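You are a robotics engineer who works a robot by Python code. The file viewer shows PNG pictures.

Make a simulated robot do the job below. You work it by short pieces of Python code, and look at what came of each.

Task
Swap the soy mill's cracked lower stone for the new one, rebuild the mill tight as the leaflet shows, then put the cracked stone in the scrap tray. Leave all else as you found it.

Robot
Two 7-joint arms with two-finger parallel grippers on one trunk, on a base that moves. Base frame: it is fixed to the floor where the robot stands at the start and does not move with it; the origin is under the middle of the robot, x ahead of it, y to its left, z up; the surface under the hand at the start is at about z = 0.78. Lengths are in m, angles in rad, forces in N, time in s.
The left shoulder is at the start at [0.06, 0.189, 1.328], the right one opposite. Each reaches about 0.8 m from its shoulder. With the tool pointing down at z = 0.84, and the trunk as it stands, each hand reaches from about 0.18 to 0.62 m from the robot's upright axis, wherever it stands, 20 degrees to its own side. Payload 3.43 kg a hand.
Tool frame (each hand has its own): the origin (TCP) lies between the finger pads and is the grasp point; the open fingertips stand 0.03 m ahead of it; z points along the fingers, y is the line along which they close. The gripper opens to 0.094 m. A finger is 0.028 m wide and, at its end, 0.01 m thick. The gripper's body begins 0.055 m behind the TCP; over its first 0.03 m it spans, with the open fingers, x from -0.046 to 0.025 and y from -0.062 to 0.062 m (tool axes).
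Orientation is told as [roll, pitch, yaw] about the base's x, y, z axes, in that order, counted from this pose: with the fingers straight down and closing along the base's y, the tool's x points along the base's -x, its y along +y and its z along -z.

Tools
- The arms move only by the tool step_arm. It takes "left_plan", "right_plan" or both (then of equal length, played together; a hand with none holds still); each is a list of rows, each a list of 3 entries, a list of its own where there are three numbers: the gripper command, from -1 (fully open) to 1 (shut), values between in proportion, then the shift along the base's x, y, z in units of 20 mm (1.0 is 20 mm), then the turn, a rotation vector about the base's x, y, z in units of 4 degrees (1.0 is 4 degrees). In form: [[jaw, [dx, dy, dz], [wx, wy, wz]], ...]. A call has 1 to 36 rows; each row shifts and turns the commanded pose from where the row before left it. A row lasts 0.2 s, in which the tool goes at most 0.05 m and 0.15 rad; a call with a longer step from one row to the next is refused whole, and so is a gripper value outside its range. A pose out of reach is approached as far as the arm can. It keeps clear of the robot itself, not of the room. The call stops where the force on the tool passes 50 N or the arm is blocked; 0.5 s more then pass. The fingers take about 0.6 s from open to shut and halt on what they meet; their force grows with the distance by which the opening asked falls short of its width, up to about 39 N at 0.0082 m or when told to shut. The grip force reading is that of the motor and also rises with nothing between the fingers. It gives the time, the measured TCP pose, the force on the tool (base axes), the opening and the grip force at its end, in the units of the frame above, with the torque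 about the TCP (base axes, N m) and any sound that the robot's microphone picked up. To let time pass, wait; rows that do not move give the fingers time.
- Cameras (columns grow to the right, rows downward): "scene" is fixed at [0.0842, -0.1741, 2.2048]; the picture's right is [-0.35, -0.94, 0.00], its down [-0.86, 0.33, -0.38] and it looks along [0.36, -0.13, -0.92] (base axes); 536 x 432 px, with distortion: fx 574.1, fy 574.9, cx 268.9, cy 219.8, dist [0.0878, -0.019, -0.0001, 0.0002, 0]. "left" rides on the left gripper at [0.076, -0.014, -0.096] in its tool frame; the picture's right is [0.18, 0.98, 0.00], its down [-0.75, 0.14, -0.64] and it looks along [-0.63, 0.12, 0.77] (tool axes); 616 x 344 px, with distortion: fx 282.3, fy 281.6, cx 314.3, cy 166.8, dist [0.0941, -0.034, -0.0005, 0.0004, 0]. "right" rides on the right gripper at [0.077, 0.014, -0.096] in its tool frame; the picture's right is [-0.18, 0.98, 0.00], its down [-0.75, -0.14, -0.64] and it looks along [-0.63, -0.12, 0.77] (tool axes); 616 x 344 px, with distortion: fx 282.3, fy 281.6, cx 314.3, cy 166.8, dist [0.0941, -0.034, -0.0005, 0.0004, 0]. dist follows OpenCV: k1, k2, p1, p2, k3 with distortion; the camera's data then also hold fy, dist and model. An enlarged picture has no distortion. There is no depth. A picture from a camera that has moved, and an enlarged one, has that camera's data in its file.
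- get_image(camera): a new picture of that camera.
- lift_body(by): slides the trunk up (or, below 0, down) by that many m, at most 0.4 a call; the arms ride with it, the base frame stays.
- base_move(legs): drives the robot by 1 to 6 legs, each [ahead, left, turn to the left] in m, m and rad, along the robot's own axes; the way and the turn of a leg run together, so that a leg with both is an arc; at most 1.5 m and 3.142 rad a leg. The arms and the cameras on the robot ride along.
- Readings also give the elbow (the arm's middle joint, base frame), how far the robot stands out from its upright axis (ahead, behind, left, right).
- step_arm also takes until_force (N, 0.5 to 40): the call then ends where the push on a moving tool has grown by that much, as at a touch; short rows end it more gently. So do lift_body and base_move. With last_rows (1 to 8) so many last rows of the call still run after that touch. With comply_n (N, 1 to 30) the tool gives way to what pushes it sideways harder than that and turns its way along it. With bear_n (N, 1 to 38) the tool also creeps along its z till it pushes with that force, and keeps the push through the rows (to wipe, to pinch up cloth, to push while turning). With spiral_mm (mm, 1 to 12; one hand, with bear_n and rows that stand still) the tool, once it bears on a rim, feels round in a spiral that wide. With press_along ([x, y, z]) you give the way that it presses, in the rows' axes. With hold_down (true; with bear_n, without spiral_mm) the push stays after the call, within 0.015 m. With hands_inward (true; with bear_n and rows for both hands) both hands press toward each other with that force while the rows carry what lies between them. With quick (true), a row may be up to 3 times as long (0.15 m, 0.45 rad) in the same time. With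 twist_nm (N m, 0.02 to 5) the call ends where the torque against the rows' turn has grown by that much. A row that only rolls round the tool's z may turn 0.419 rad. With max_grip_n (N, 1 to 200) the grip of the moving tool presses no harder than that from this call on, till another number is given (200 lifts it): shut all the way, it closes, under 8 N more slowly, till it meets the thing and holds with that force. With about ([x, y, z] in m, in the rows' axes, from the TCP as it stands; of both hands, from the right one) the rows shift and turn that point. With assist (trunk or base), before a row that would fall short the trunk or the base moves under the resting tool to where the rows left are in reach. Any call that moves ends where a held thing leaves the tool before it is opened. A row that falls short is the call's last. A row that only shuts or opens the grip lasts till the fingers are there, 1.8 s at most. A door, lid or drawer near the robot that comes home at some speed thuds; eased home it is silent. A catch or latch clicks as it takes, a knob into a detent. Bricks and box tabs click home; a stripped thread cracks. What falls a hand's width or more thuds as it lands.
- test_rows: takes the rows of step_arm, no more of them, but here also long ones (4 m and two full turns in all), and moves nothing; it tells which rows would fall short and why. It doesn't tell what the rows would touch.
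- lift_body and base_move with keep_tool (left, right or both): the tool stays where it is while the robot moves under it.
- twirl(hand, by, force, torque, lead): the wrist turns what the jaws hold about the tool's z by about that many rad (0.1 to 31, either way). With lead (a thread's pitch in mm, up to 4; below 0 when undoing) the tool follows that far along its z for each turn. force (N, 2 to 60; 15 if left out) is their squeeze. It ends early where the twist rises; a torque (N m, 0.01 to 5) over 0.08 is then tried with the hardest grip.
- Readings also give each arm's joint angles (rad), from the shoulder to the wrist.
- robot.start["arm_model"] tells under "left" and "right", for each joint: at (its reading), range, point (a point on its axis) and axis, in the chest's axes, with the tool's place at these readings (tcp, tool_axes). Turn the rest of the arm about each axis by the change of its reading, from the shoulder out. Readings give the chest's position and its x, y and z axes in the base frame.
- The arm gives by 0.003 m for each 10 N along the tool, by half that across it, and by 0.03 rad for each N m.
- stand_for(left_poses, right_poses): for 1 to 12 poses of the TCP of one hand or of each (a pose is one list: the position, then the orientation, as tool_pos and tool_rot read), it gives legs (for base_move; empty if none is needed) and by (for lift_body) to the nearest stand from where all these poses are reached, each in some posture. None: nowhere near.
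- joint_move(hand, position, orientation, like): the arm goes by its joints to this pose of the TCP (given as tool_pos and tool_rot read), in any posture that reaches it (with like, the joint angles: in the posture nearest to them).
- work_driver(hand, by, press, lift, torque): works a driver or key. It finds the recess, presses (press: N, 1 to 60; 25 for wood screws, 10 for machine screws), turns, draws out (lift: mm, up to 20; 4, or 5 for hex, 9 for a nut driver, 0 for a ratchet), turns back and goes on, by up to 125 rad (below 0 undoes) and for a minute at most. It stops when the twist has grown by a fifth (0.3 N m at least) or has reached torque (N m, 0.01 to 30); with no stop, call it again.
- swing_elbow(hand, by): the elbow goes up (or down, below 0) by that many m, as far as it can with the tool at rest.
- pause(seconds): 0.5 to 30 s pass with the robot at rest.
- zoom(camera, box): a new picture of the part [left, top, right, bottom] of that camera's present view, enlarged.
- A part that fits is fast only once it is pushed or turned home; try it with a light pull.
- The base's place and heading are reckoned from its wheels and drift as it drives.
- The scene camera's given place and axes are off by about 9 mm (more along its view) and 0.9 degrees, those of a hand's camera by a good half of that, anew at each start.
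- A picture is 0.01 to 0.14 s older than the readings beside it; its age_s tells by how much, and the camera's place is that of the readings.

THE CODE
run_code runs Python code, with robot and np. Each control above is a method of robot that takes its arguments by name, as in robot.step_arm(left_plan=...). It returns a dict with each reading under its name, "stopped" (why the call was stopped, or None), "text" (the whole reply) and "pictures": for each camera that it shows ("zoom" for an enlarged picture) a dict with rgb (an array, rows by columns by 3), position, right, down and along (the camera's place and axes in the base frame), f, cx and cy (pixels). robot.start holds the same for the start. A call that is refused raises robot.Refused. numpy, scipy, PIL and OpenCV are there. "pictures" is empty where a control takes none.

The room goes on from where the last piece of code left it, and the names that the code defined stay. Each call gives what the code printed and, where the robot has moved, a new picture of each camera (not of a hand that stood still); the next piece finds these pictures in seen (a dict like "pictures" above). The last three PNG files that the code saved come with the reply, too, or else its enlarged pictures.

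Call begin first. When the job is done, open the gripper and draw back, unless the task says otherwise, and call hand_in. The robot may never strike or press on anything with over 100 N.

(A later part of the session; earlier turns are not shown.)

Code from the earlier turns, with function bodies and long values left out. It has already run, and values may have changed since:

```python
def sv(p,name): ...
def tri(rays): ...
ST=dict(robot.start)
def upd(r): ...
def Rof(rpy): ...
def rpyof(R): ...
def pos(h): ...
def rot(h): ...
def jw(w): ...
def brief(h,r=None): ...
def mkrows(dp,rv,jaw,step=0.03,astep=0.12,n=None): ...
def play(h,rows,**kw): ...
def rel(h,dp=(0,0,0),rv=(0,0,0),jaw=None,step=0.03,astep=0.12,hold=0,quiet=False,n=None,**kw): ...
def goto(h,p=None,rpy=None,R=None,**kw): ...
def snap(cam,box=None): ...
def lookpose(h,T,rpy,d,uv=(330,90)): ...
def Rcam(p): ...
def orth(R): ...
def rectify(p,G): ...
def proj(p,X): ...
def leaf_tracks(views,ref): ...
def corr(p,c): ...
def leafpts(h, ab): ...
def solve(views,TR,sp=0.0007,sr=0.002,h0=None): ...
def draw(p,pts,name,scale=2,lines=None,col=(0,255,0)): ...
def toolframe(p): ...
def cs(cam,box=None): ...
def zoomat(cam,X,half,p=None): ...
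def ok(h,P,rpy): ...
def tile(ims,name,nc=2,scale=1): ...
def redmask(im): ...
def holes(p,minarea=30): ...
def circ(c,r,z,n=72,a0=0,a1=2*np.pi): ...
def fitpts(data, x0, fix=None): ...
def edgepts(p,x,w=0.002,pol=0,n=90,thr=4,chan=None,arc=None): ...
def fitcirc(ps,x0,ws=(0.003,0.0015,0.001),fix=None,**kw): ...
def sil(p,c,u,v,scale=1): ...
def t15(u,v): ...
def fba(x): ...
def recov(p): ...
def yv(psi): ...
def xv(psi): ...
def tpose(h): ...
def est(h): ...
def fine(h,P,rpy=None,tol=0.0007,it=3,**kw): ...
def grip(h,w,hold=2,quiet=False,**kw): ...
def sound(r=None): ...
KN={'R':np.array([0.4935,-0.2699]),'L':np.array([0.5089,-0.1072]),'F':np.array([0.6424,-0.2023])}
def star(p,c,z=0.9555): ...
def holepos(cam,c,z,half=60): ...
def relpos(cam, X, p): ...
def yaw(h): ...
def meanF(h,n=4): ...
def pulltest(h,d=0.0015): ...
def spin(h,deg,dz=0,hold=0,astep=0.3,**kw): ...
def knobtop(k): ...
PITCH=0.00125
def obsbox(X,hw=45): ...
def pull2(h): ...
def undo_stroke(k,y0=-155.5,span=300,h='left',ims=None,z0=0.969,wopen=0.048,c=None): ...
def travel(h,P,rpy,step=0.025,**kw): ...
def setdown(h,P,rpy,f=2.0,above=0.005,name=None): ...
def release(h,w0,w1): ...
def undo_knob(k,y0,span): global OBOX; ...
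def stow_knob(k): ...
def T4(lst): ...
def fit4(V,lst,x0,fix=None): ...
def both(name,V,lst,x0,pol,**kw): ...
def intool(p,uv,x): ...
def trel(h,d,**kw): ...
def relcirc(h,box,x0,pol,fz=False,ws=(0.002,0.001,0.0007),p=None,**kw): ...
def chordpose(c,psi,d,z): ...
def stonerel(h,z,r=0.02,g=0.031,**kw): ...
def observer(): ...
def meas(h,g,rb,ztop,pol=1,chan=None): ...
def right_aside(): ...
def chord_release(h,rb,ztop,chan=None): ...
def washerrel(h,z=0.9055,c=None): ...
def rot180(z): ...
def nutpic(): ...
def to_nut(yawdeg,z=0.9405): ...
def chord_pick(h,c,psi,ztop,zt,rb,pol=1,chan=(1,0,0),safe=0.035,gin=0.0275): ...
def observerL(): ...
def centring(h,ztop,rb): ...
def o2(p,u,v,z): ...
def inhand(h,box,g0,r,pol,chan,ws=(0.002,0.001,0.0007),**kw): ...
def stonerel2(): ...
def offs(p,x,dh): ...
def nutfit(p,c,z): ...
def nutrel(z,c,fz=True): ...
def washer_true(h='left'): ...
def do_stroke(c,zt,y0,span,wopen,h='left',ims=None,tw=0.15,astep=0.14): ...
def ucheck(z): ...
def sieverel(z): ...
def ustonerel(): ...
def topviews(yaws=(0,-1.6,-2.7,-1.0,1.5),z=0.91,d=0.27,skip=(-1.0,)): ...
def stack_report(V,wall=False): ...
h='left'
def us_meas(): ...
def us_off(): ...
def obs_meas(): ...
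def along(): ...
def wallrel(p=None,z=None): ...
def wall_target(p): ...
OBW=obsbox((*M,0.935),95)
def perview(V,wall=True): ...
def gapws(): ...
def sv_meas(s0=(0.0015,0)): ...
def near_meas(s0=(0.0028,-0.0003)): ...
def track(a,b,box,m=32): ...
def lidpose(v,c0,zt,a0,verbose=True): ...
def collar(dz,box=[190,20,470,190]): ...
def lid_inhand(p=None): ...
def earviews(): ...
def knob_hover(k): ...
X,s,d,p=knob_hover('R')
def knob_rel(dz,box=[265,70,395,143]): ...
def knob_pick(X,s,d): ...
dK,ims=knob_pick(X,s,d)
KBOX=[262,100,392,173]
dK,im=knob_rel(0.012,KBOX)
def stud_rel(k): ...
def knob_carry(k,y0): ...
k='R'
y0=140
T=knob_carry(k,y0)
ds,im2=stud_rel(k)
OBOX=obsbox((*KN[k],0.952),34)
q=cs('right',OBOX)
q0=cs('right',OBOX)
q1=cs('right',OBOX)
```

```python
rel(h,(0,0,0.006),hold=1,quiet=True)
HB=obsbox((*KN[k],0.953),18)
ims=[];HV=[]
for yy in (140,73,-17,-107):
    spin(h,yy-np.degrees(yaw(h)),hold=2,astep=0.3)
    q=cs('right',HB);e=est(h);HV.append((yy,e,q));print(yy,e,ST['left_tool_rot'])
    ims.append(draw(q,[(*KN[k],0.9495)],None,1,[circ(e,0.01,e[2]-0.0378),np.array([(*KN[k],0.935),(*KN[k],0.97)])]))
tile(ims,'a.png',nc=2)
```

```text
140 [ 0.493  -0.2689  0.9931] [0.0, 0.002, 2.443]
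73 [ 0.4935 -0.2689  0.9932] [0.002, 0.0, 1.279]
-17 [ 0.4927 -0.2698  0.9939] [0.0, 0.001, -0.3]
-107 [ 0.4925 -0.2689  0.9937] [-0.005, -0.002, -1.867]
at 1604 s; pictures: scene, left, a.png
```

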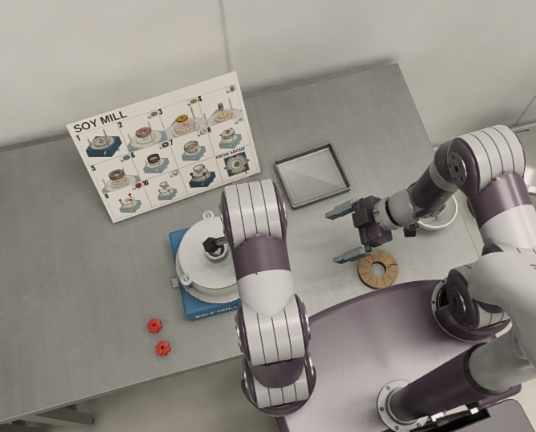

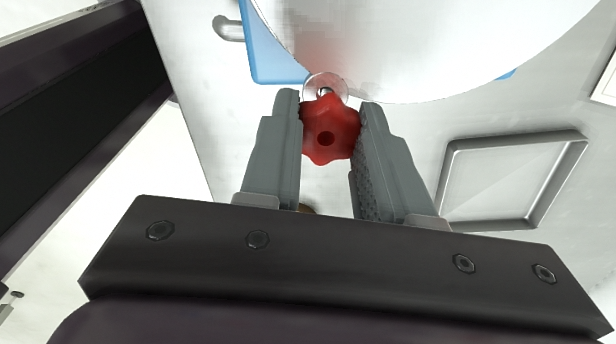

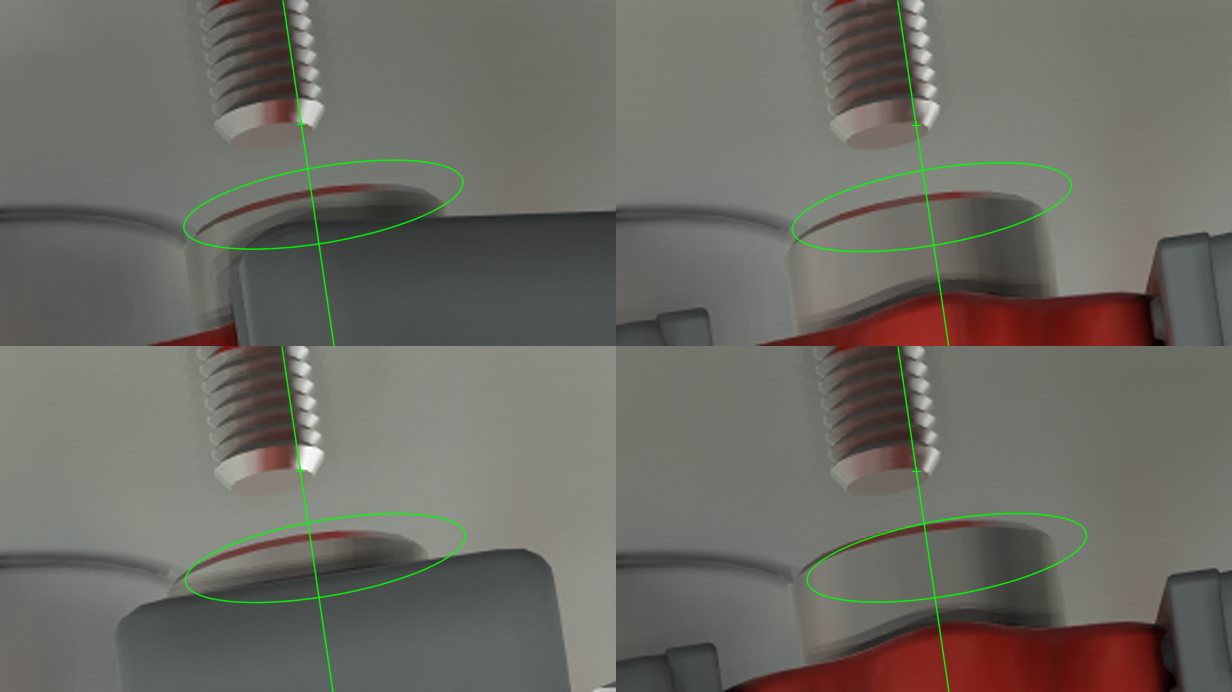

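```python
dK,im=knob_rel(0.0133,KBOX)
spin(h,140+107,hold=1,astep=0.3)
off=(Rof((0,0,np.radians(140)))@np.array([dK[0],dK[1],0]))[:2]
T=KN[k]-off+np.array([0.0003,-0.0001]);print(T)
fine(h,(*T,0.991),(0,0,np.radians(140)),tol=0.0004,it=4)
q0=cs('right',HB)
r=rel(h,(0,0,-0.012),step=0.0008,until_force=3)
print(est(h),meanF(h));q1=cs('right',HB)
tile([q0,q1],'a.png',nc=2)
```

```text
hole (array([ 0.4911, -0.2689,  0.0043,  0.9807]), 0.02, 59) in tool [-0.4018 -0.1558 13.3014]
[ 0.494  -0.2704]
fine left err mm [ 0.2156  0.2505 -0.4384] rot [0.003, -0.006, 2.439] F [-0.7, 0.9, 0.6] j [-0.18, 0.274, 0.684, 1.934, -0.007, 0.255, 2.623]
left t=1614.0 pos [ 0.4951 -0.2705  0.9777] rot [ 0.003 -0.006  2.439] F [0.5, 0.2, 0.2] M [0.0, 0.02, -0.01] w 0.0294 gf 38.9 stop: None
[ 0.4946 -0.2704  0.9773] (array([ 0.7, -0.2,  0.4]), array([ 0.01,  0.01, -0.01]))
at 1615 s; pictures: scene, left, a.png
```

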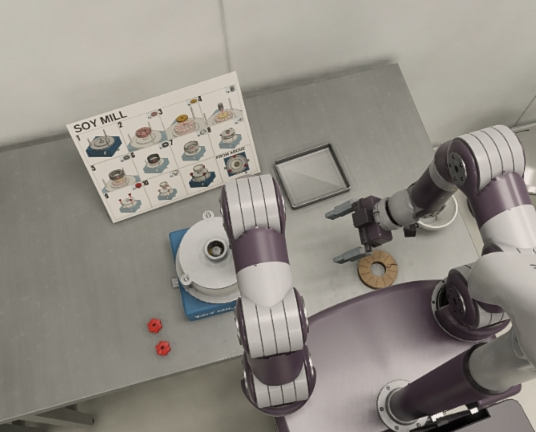

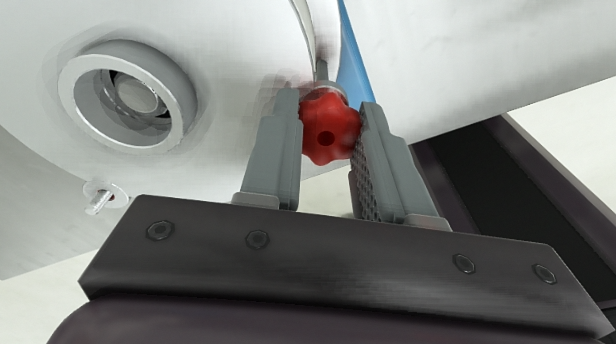

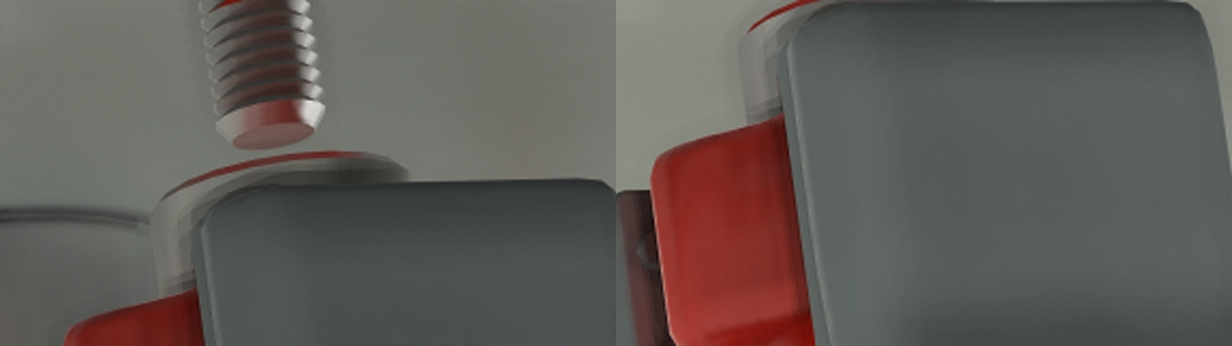

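```python
r=rel(h,(0,0,-0.007),step=0.0007,until_force=3.5)
z0=est(h)[2];print(est(h),meanF(h));q0=cs('right',OBOX)
rel(h,(0,0,-0.001),hold=3)
for i in range(3):
    r=rel(h,(0,0,-PITCH*92/360),rv=(0,0,-np.radians(92)),astep=0.12,hold=2,twist_nm=0.15)
    if r['stopped']: break
print(est(h),sound())
q1=cs('right',OBOX)
tile([q0,q1],'a.png',nc=2)
```

```text
left t=1616.4 pos [ 0.4945 -0.2713  0.9753] rot [ 0.003 -0.006  2.439] F [-0.6, 0.1, -0.2] M [-0.02, -0.02, 0.03] w 0.0294 gf 39.0 stop: stopped in row 5 (left hand): the force on the tool changed by as much as was asked; the commanded pose now lies on the row's line, as far along as the tool got
[ 0.4947 -0.2708  0.9748] (array([-0.9, -1. , -1.4]), array([-0.01, -0.03,  0.  ]))
left t=1618.1 pos [ 0.4945 -0.2713  0.9753] rot [ 0.003 -0.006  2.439] F [-2.5, 0.3, -1.1] M [-0.02, -0.02, 0.0] w 0.0294 gf 38.8 stop: None
left t=1621.4 pos [ 0.4942 -0.2702  0.9744] rot [ 0.002 -0.006  0.838] F [-6.2, -0.9, -1.0] M [-0.08, 0.03, -0.02] w 0.0294 gf 39.5 stop: None
left t=1624.7 pos [ 0.4938 -0.2696  0.9748] rot [ 0.002 -0.004 -0.766] F [-3.6, 4.1, -1.1] M [0.06, 0.03, 0.0] w 0.0294 gf 38.7 stop: None
left t=1628.0 pos [ 0.4945 -0.2699  0.9742] rot [ 0.001 -0.003 -2.372] F [1.0, 2.0, -4.7] M [0.02, -0.05, 0.01] w 0.0294 gf 38.7 stop: None
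[ 0.4944 -0.2696  0.9737] ["left joints allow a turn about the tool's z of: [0.698, -5.236]"]
at 1628 s; pictures: scene, left, a.png
```

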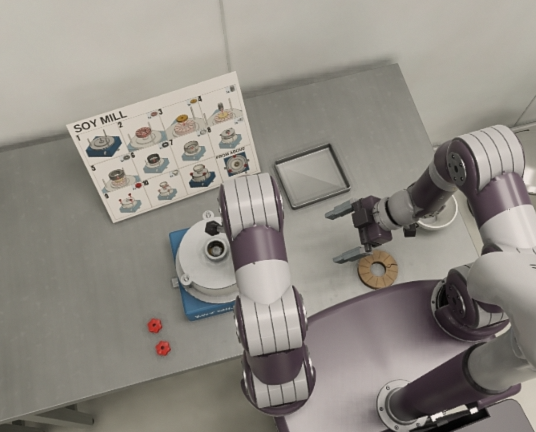

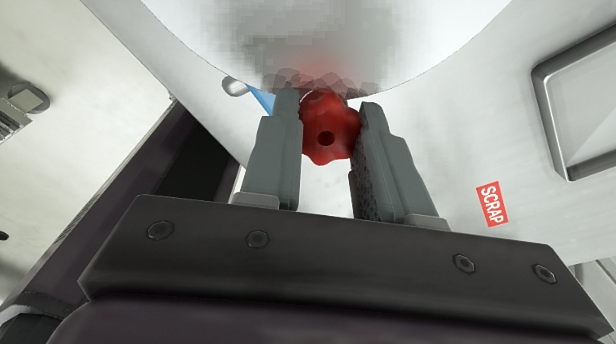

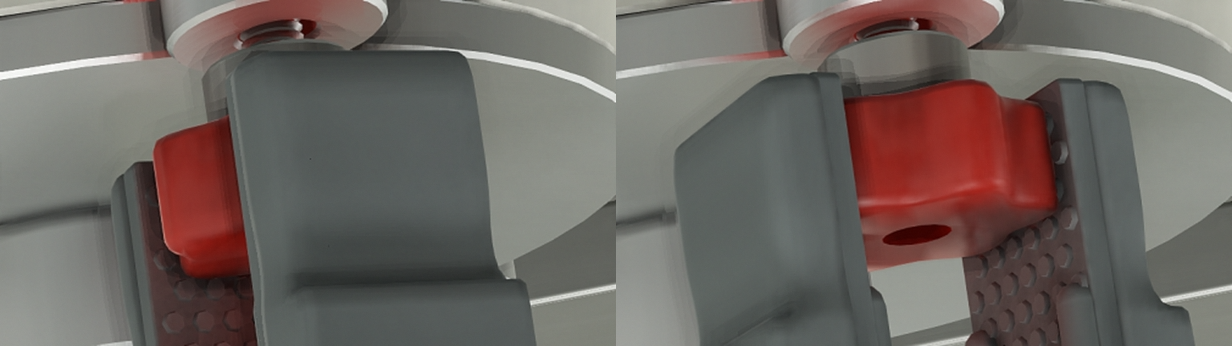

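```python
ims=[]
cK=KN[k]+np.array([0.0002,0])
for i in range(2):
    yy=np.degrees(yaw(h));y0=yy+240 if yy+240<146 else yy+180
    t,st=do_stroke(cK,0.972,y0,240,0.042,ims=ims,tw=0.15)
    if st: break
ims.append(cs('right',OBOX))
tile(ims,'a.png',nc=2)
```

```text
turned 240.1 yaw -136.0 [ 0.494  -0.27    0.9709] [1.4, 2.2, 0.3] [0.03, -0.03, 0.03] 0.0294 0.0294 []
turned 240.1 yaw -136.3 [ 0.4932 -0.2713  0.9701] [-0.5, -0.1, 0.1] [-0.05, 0.0, -0.01] 0.0293 0.0293 []
at 1654 s; pictures: scene, left, a.png
```

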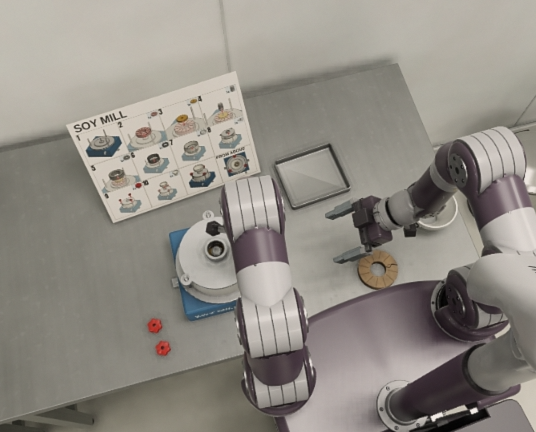

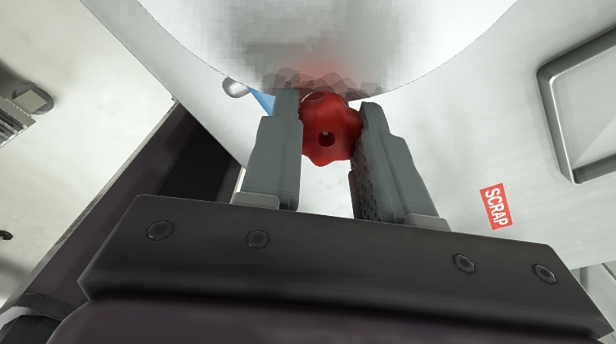

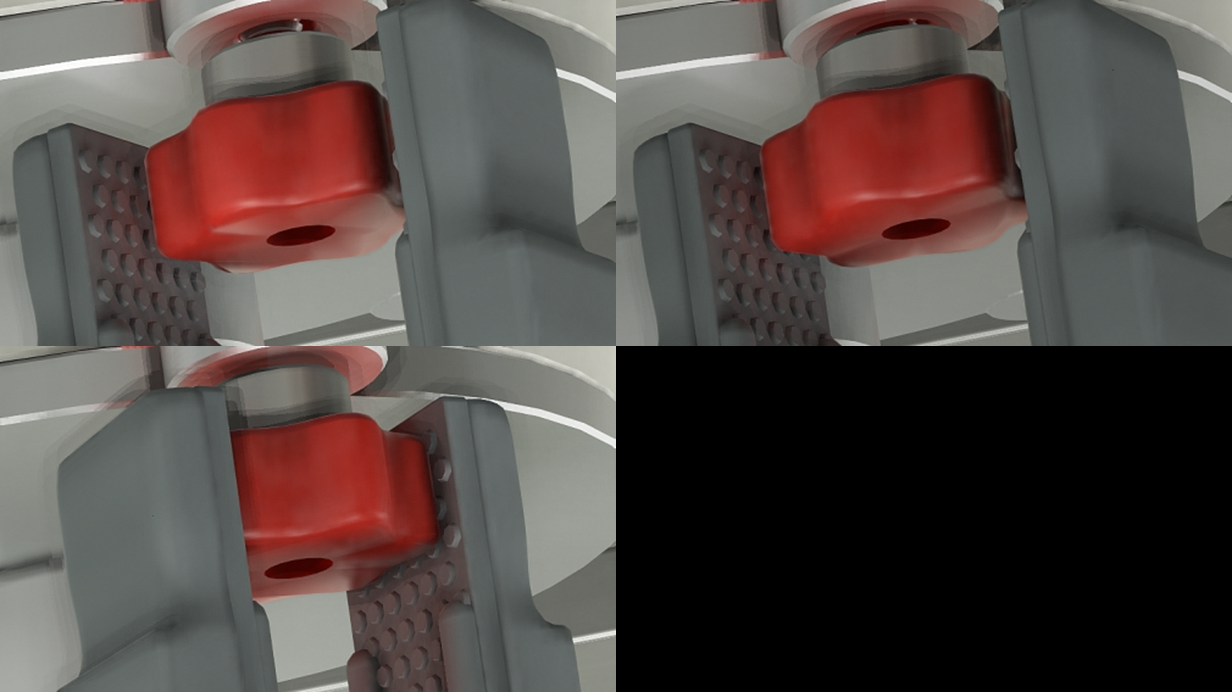

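```python
ims=[]
for i in range(2):
    yy=np.degrees(yaw(h));y0=yy+240 if yy+240<146 else yy+180
    t,st=do_stroke(cK,0.9712,y0,240,0.042,ims=ims,tw=0.12,astep=0.12 if i==0 else 0.12)
    if st: break
print(meanF(h))
ims.append(cs('right',OBOX))
tile(ims,'a.png',nc=2)
```

```text
turned 239.8 yaw -136.3 [ 0.495  -0.2708  0.9707] [1.9, -5.5, 0.7] [0.01, -0.05, 0.03] 0.0293 0.0293 []
left t=1679.7 pos [ 0.4951 -0.2698  0.97  ] rot [-0.001  0.     0.261] F [-0.5, -1.3, -0.3] M [-0.02, -0.04, -0.09] w 0.0291 gf 39.1 stop: stopped in row 14 (left hand): the torque grew by the amount asked; the commanded pose is now the measured one
turned 88.5 yaw 15.0 [ 0.4951 -0.2698  0.97  ] [-0.5, -1.3, -0.3] [-0.02, -0.04, -0.09] 0.0291 0.0291 ['stopped in row 14 (left hand): the torque grew by the amount asked; the commanded pose is now the measured one']
(array([-0.9, -0.4, -0.4]), array([ 0.  , -0.02, -0.06]))
at 1681 s; pictures: scene, left, a.png
```

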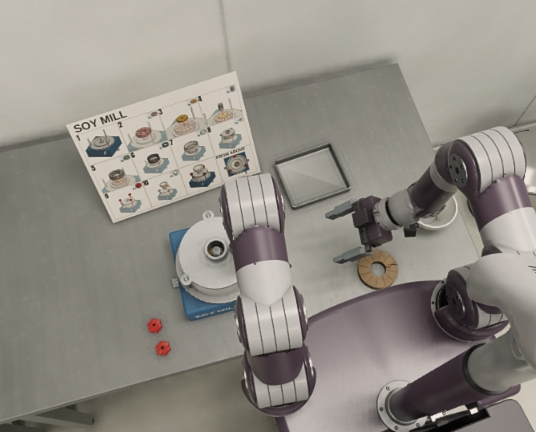

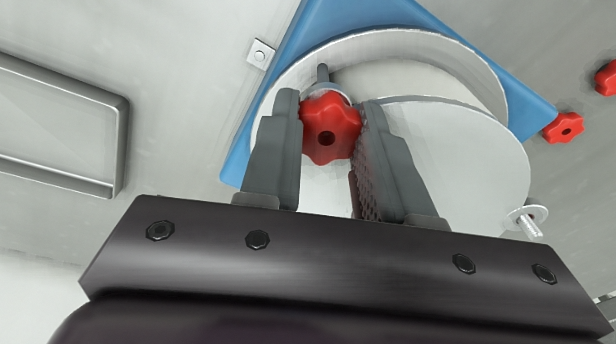

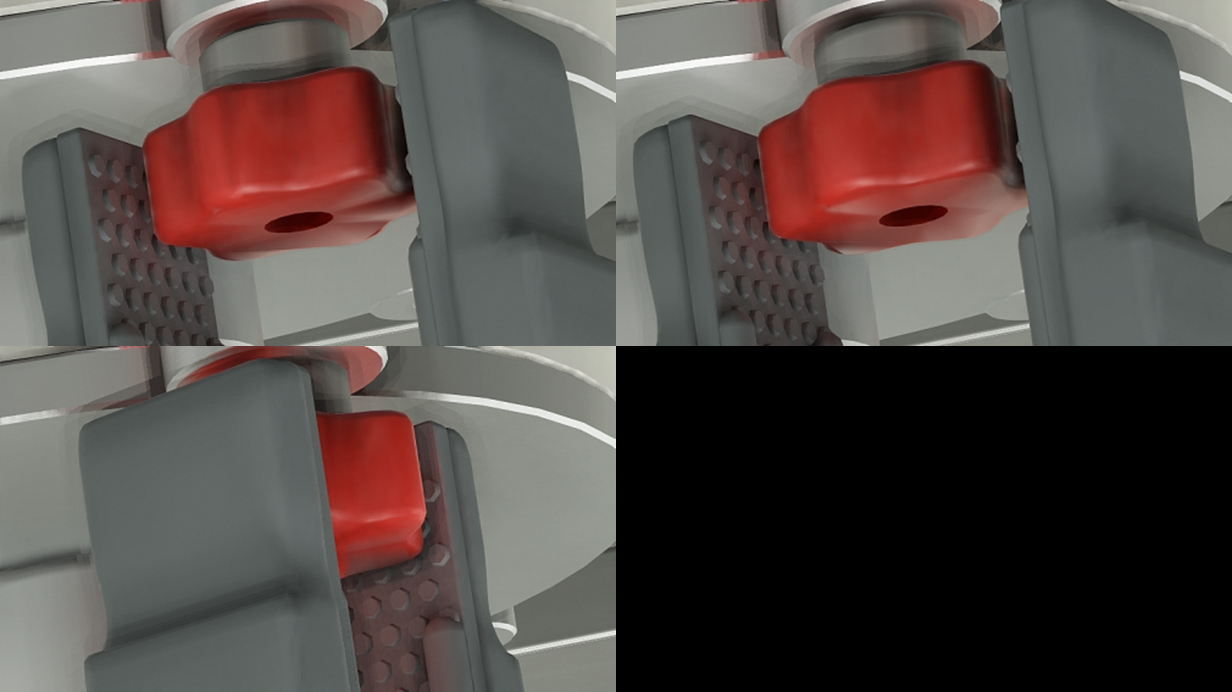

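```python
def ramp(nmax=10,tmax=0.35,stepdeg=4):
    L=[]
    for i in range(nmax):
        r=rel(h,(0,0,-PITCH*stepdeg/360),rv=(0,0,-np.radians(stepdeg)),n=2,hold=4,quiet=True)
        L.append((np.degrees(yaw(h)),ST['left_moment'][2],ST['left_grip_width']))
        print('yaw %.1f Mz %.2f w %.4f'%L[-1],ST['left_force'],[s for s in sound() if 'joints' not in s])
        if L[-1][1]>tmax or L[-1][2]>0.0312: break
    return L
L=ramp(8,0.3)
sv(cs('left',KBOX)['rgb'],'a.png')
```

```text
yaw 11.2 Mz 0.08 w 0.0291 [-0.6, -0.9, 0.1] []
yaw 7.3 Mz 0.06 w 0.0291 [-0.2, -0.7, -0.5] []
yaw 3.2 Mz 0.09 w 0.0291 [-0.2, -0.7, 2.5] []
yaw -0.6 Mz 0.04 w 0.0291 [0.5, -0.8, 2.8] []
yaw -4.6 Mz 0.08 w 0.0291 [-0.8, -0.5, -0.4] []
yaw -8.7 Mz 0.09 w 0.0291 [-0.7, -0.9, 0.9] []
yaw -12.8 Mz 0.07 w 0.0291 [-0.9, -1.3, 0.6] []
yaw -16.6 Mz 0.12 w 0.0291 [-0.6, -0.4, 0.5] []
at 1691 s; pictures: scene, left, a.png
```

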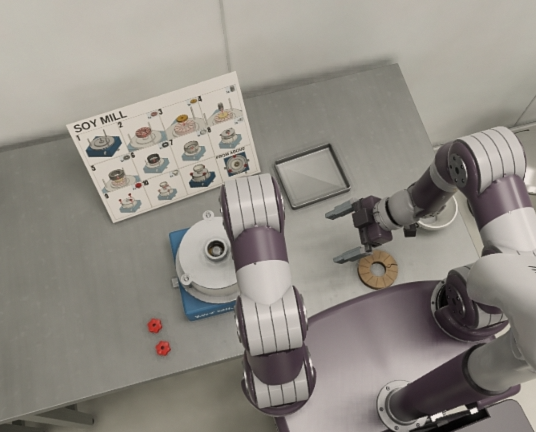

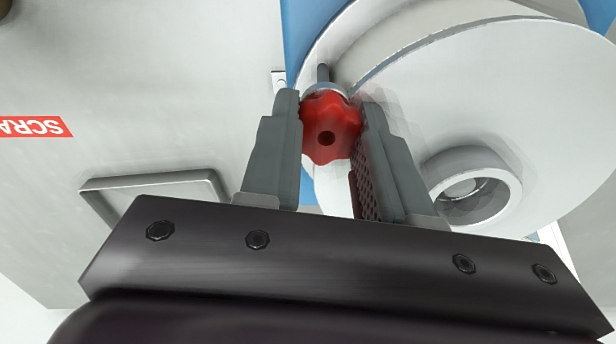

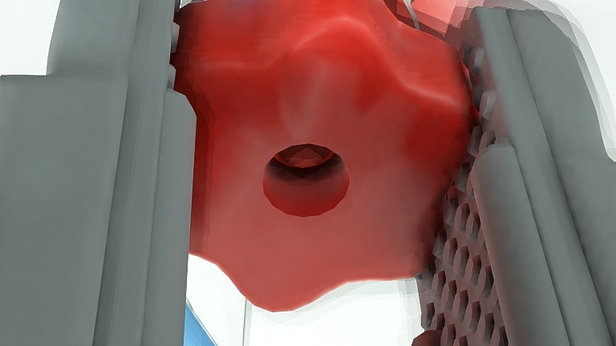

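```python
LOBE={'R':np.degrees(yaw(h))%60}
grip(h,0.05,hold=2,quiet=True)
rel(h,(0,0,0.06),step=0.01,quiet=True)
q=cs('right',OBW)
k='L'
X,s,d,p=knob_hover(k)
dK,ims=knob_pick(X,s,d)
dK,im=knob_rel(0.0133,KBOX)
tile([q,p,im,cs('left')],'a.png',nc=2)
```

```text
fine left err mm [-0.2991  0.8525  0.4703] rot [-0.003, 0.002, 0.0] F [-0.7, -0.7, 0.3] j [0.719, 0.787, 0.654, 1.56, 0.009, 0.14, -0.733]
knob [0.4666 0.0069 0.8035] star [59.346   0.0164  0.0016] in tool [-1.3896 -2.6131 61.5396]
hole (array([0.4663, 0.0068, 0.0043, 0.8038]), 0.02, 63) in tool [-0.037  -0.0392 13.4395]
hole (array([0.4663, 0.0068, 0.0043, 0.8038]), 0.02, 63) in tool [-0.0373 -0.0395 13.4395]
left t=1706.0 pos [0.4695 0.0063 0.8172] rot [ 0.    -0.007 -0.013] F [0.4, 0.4, -0.5] M [-0.02, -0.01, -0.02] w 0.0294 gf 39.3 stop: None
left t=1707.5 pos [0.4679 0.0079 0.8471] rot [ 0.    -0.007 -0.013] F [1.2, -0.5, -0.9] M [0.0, 0.01, -0.03] w 0.0294 gf 38.8 stop: None
hole (array([0.4673, 0.0086, 0.0043, 0.8329]), 0.02, 60) in tool [-0.5283 -0.2509 13.4415]
hole (array([0.4673, 0.0085, 0.0043, 0.833 ]), 0.02, 90) in tool [-0.4547 -0.2696 13.3017]
at 1708 s; pictures: scene, left, a.png
```

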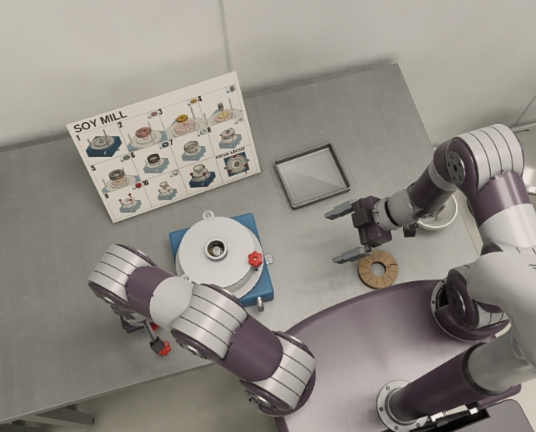

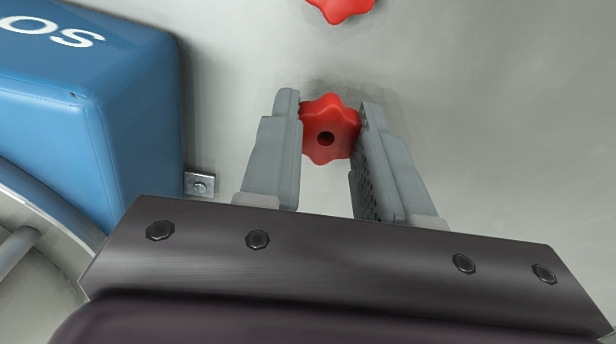

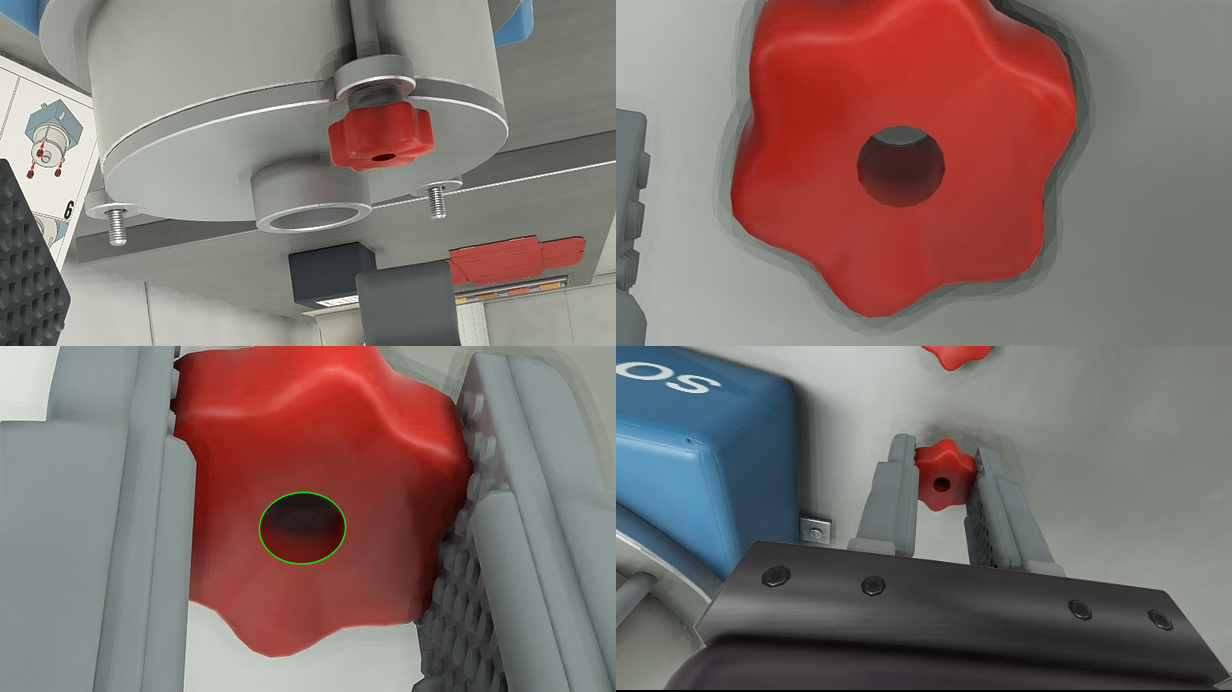

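```python
y0=160
T=knob_carry(k,y0)
ds,im2=stud_rel(k)
OBOX=obsbox((*KN[k],0.952),30);HB=obsbox((*KN[k],0.953),16)
fine(h,(*T,0.9915),(0,0,np.radians(y0)),tol=0.0004,it=4)
q0=cs('right',HB)
r=rel(h,(0,0,-0.012),step=0.0008,until_force=3)
print(est(h),meanF(h));q1=cs('right',OBOX)
tile([im2,q0,q1,cs('left')],'a.png',nc=2)
```

```text
fine left err mm [-0.4668  0.1132 -1.2373] rot [0.0, 0.002, 2.792] F [0.4, -0.7, 0.0] j [0.353, 0.291, 0.578, 1.899, 0.002, 0.372, 2.436]
stud (array([ 0.5102, -0.1072,  0.003 ,  0.9495]), 0.11, 84) in tool [ 1.0472 -0.8349 68.1287]
fine left err mm [-0.2497 -0.3492  0.3769] rot [0.0, 0.002, 2.794] F [-0.2, -0.6, -0.3] j [0.347, 0.36, 0.613, 1.864, 0.003, 0.304, 2.44]
left t=1721.5 pos [ 0.5087 -0.109   0.9871] rot [0.    0.002 2.794] F [0.7, 0.2, -0.3] M [-0.01, 0.02, 0.0] w 0.0294 gf 39.3 stop: stopped in row 8 (left hand): the force on the tool changed by as much as was asked; the commanded pose now lies on the row's line, as far along as the tool got
[ 0.5084 -0.109   0.9878] (array([-0.1,  0.5, -0.5]), array([-0.01,  0.02,  0.  ]))
at 1722 s; pictures: scene, left, a.png
```

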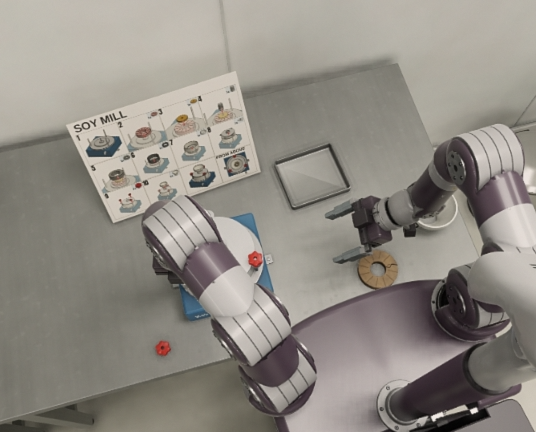

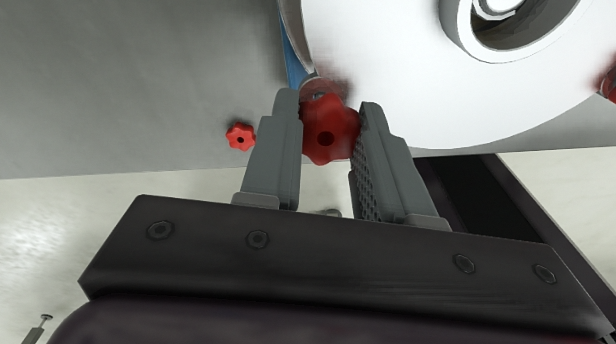

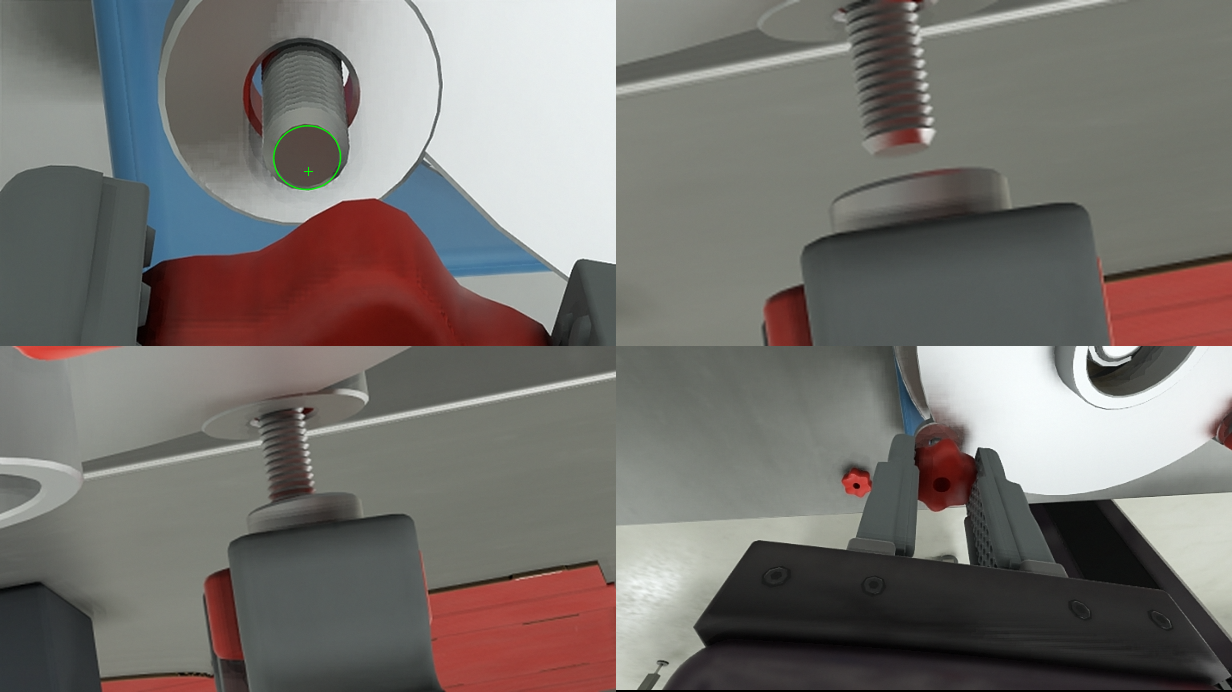

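```python
rel(h,(0,0,0.003),quiet=True)
T=np.array([0.5102,-0.1076])
fine(h,(*T,0.991),(0,0,np.radians(y0)),tol=0.0004,it=4)
q0=cs('right',HB)
r=rel(h,(0,0,-0.012),step=0.0008,until_force=3)
print(est(h),meanF(h));q1=cs('right',OBOX)
tile([q0,q1],'a.png',nc=2)
```

```text
fine left err mm [ 0.2526  0.5852 -1.1247] rot [0.002, 0.0, 2.791] F [-0.1, -0.8, -0.1] j [0.349, 0.37, 0.613, 1.855, 0.003, 0.304, 2.438]
left t=1728.5 pos [ 0.5117 -0.1065  0.9786] rot [0.002 0.    2.791] F [0.3, 0.5, 0.1] M [-0.01, 0.01, -0.02] w 0.0294 gf 39.1 stop: None
[ 0.5111 -0.107   0.9782] (array([-0.1, -0.6, -0.5]), array([-0.04, -0.01,  0.04]))
at 1729 s; pictures: scene, left, a.png
```

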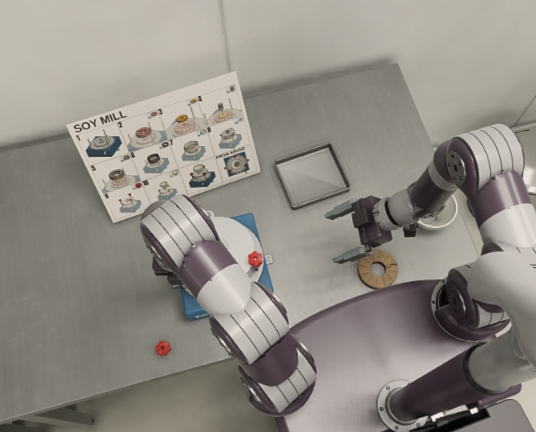

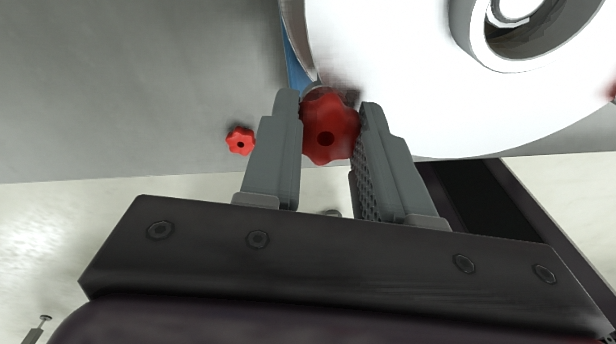

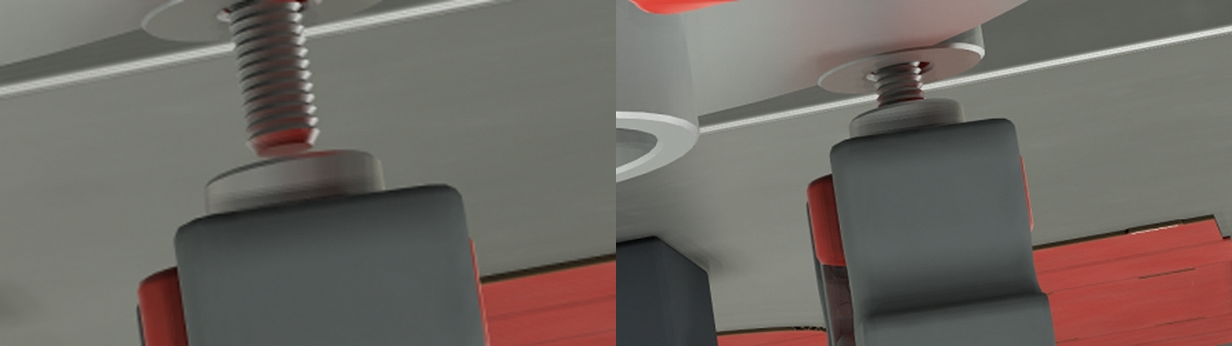

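```python
def start_thread(total=276):
    r=rel(h,(0,0,-0.007),step=0.0007,until_force=3.5)
    print(est(h),meanF(h));q0=cs('right',OBOX)
    assert est(h)[2]<0.9765
    rel(h,(0,0,-0.001),hold=3)
    Z=[]
    for i in range(3):
        r=rel(h,(0,0,-PITCH*total/3/360),rv=(0,0,-np.radians(total/3)),astep=0.12,hold=2,twist_nm=0.15);Z.append(est(h)[:2])
        if r['stopped']: break
    q1=cs('right',OBOX);return [q0,q1],np.mean(Z,0)
ims,cK=start_thread(276);print(cK)
print(pull2(h))
tile(ims,'a.png',nc=2)
```

```text
left t=1730.9 pos [ 0.5109 -0.1079  0.976 ] rot [0.    0.    2.791] F [0.6, -0.2, 0.3] M [0.05, 0.01, -0.01] w 0.0294 gf 39.2 stop: stopped in row 5 (left hand): the force on the tool changed by as much as was asked; the commanded pose now lies on the row's line, as far along as the tool got
[ 0.5108 -0.1074  0.9752] (array([ 1.8,  0.2, -0.8]), array([0.03, 0.  , 0.01]))
left t=1732.7 pos [ 0.5109 -0.1079  0.976 ] rot [0.    0.    2.791] F [2.9, -0.4, 2.0] M [0.0, 0.02, 0.03] w 0.0294 gf 38.8 stop: None
left t=1736.0 pos [ 0.5092 -0.1083  0.9741] rot [0.002 0.002 1.188] F [-3.9, -4.6, 1.0] M [0.15, -0.28, 0.02] w 0.0294 gf 39.0 stop: None
left t=1739.3 pos [ 0.5094 -0.1074  0.9749] rot [ 0.     0.002 -0.413] F [-7.1, 1.2, 1.5] M [0.09, -0.39, 0.02] w 0.0294 gf 38.7 stop: None
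left t=1742.6 pos [ 0.5098 -0.106   0.9751] rot [ 0.     0.002 -2.021] F [1.6, 1.7, -4.0] M [-0.01, -0.05, 0.01] w 0.0294 gf 38.7 stop: None
[ 0.5092 -0.1072]
(False, [-9.4], 0.002)
at 1744 s; pictures: scene, left, a.png
```

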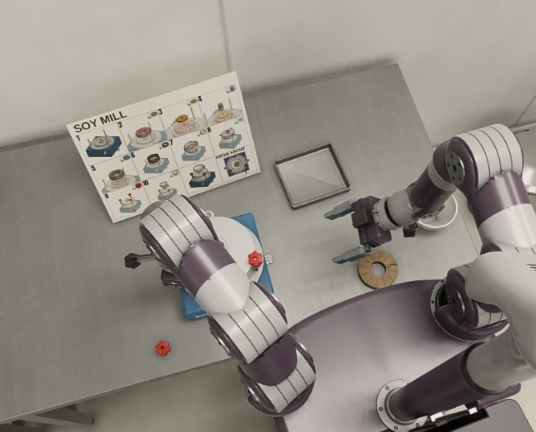

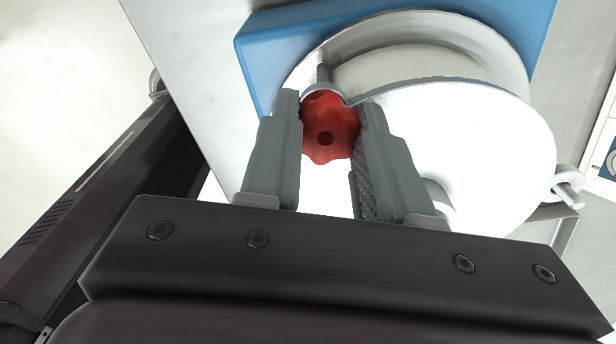

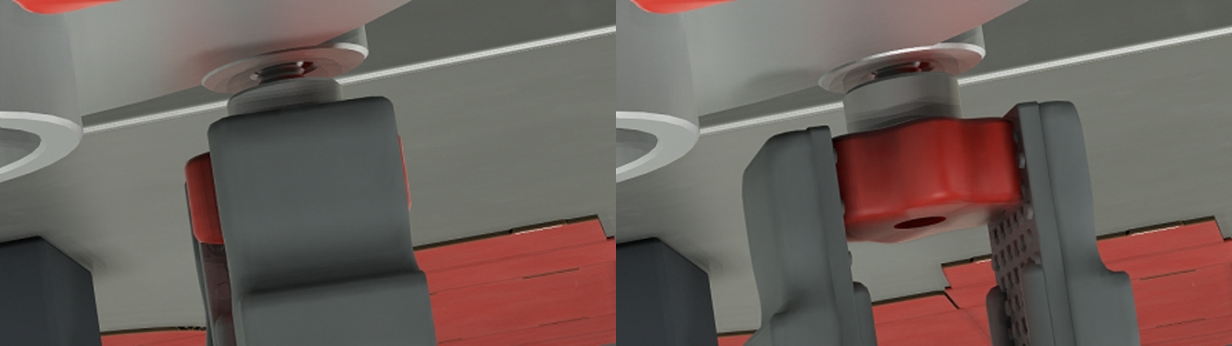

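```python
rel(h,(0,0,-0.003),hold=2,quiet=True)
cK=np.array([0.5091,-0.1072]);ims=[];tot=276
for i in range(4):
    yy=np.degrees(yaw(h));y0=yy+240 if yy+240<170 else yy+180
    t,st=do_stroke(cK,0.972-0.0004*i,y0,240,0.042,ims=ims,tw=0.12,astep=0.13);tot+=t
    if st: break
print(tot,meanF(h))
tile(ims,'a.png',nc=2)
```

```text
turned 239.8 yaw -116.1 [ 0.5101 -0.1072  0.9709] [4.0, -0.4, -0.7] [0.0, -0.01, 0.04] 0.0296 0.0296 []
turned 239.8 yaw -116.1 [ 0.5096 -0.1079  0.9717] [3.9, 0.3, -0.2] [0.03, -0.03, 0.0] 0.0295 0.0295 []
turned 240.1 yaw -116.4 [ 0.5102 -0.1082  0.9711] [3.8, -5.1, 0.6] [-0.01, -0.1, 0.01] 0.0291 0.0291 []
left t=1797.8 pos [ 0.5103 -0.1066  0.971 ] rot [-0.002 -0.002  0.779] F [2.2, 1.1, -0.3] M [0.04, -0.04, -0.08] w 0.0295 gf 39.1 stop: stopped in row 12 (left hand): the torque grew by the amount asked; the commanded pose is now the measured one
turned 78.8 yaw 44.6 [ 0.5103 -0.1066  0.971 ] [2.2, 1.1, -0.3] [0.04, -0.04, -0.08] 0.0295 0.0295 ['stopped in row 12 (left hand): the torque grew by the amount asked; the commanded pose is now the measured one']
1074.5312790738283 (array([0.6, 1.6, 1.6]), array([ 0.04, -0.02, -0.04]))
at 1799 s; pictures: scene, left, a.png
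```

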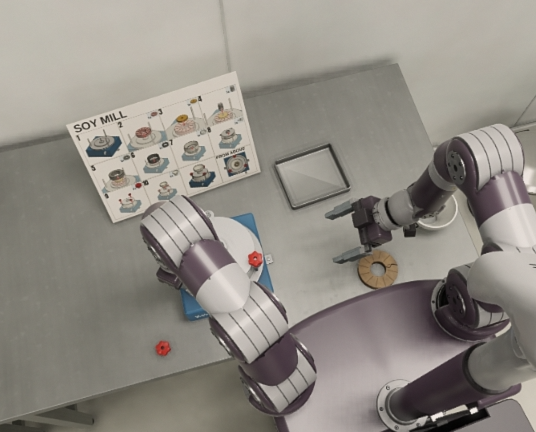

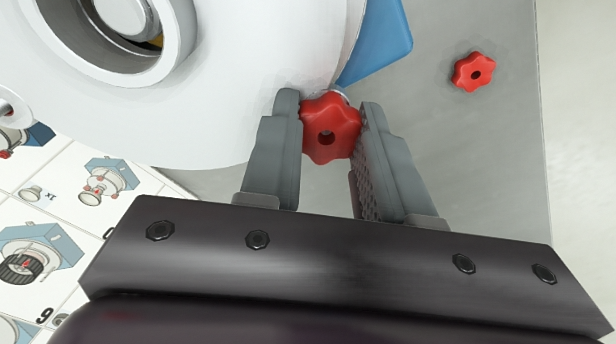

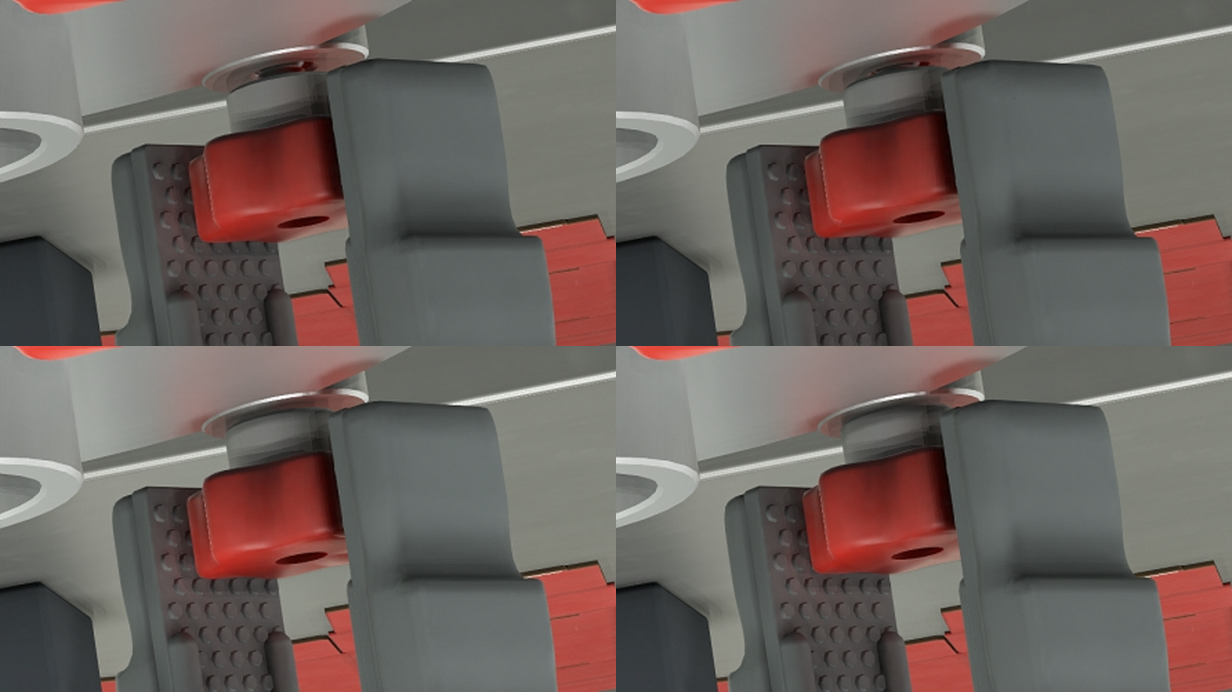

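```python
L=ramp(5,0.2,8)
LOBE['L']=np.degrees(yaw(h))%60;CK={'R':KN['R']+[0.0002,0],'L':cK}
grip(h,0.05,hold=2,quiet=True)
rel(h,(0,0,0.06),step=0.01,quiet=True)
k='F'
X,s,d,p=knob_hover(k)
dK,ims=knob_pick(X,s,d)
dK,im=knob_rel(0.0133,KBOX)
tile([p,im,cs('left')],'a.png',nc=2)
```

```text
yaw 36.7 Mz 0.12 w 0.0295 [1.1, 0.7, 0.4] []
yaw 28.6 Mz 0.06 w 0.0295 [0.6, 0.1, -0.1] []
yaw 20.6 Mz 0.12 w 0.0295 [-2.1, 2.9, -0.3] []
yaw 12.8 Mz 0.14 w 0.0295 [-1.9, 2.5, 0.3] []
yaw 4.6 Mz 0.09 w 0.0295 [1.5, -0.1, -3.4] []
fine left err mm [-0.0267 -1.1181  0.7137] rot [0.002, -0.001, -0.001] F [-0.9, 0.8, -0.8] j [0.831, 0.635, 0.831, 1.649, -0.007, 0.024, -0.827]
knob [0.4083 0.0031 0.8035] star [59.6898  0.0163  0.0016] in tool [-0.9166  0.694  61.9291]
hole (array([0.408 , 0.0026, 0.0043, 0.804 ]), 0.02, 62) in tool [-0.4532 -0.1579 13.7502]
hole (array([0.408 , 0.0026, 0.0043, 0.804 ]), 0.02, 62) in tool [-0.4532 -0.157  13.7502]
left t=1819.5 pos [0.4091 0.0029 0.8178] rot [-0.001  0.001 -0.001] F [0.1, -0.4, -0.5] M [-0.03, -0.03, 0.04] w 0.0294 gf 39.3 stop: None
left t=1821.0 pos [0.4092 0.0028 0.848 ] rot [-0.001  0.001 -0.001] F [0.3, 0.1, 0.1] M [0.04, -0.01, -0.01] w 0.0294 gf 39.3 stop: None
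hole (array([0.4078, 0.0028, 0.0043, 0.8351]), 0.02, 60) in tool [-0.6923 -0.1051 13.7483]
hole (array([0.4075, 0.0027, 0.0043, 0.8355]), 0.03, 90) in tool [-0.4223 -0.1927 13.2984]
at 1821 s; pictures: scene, left, a.png
```

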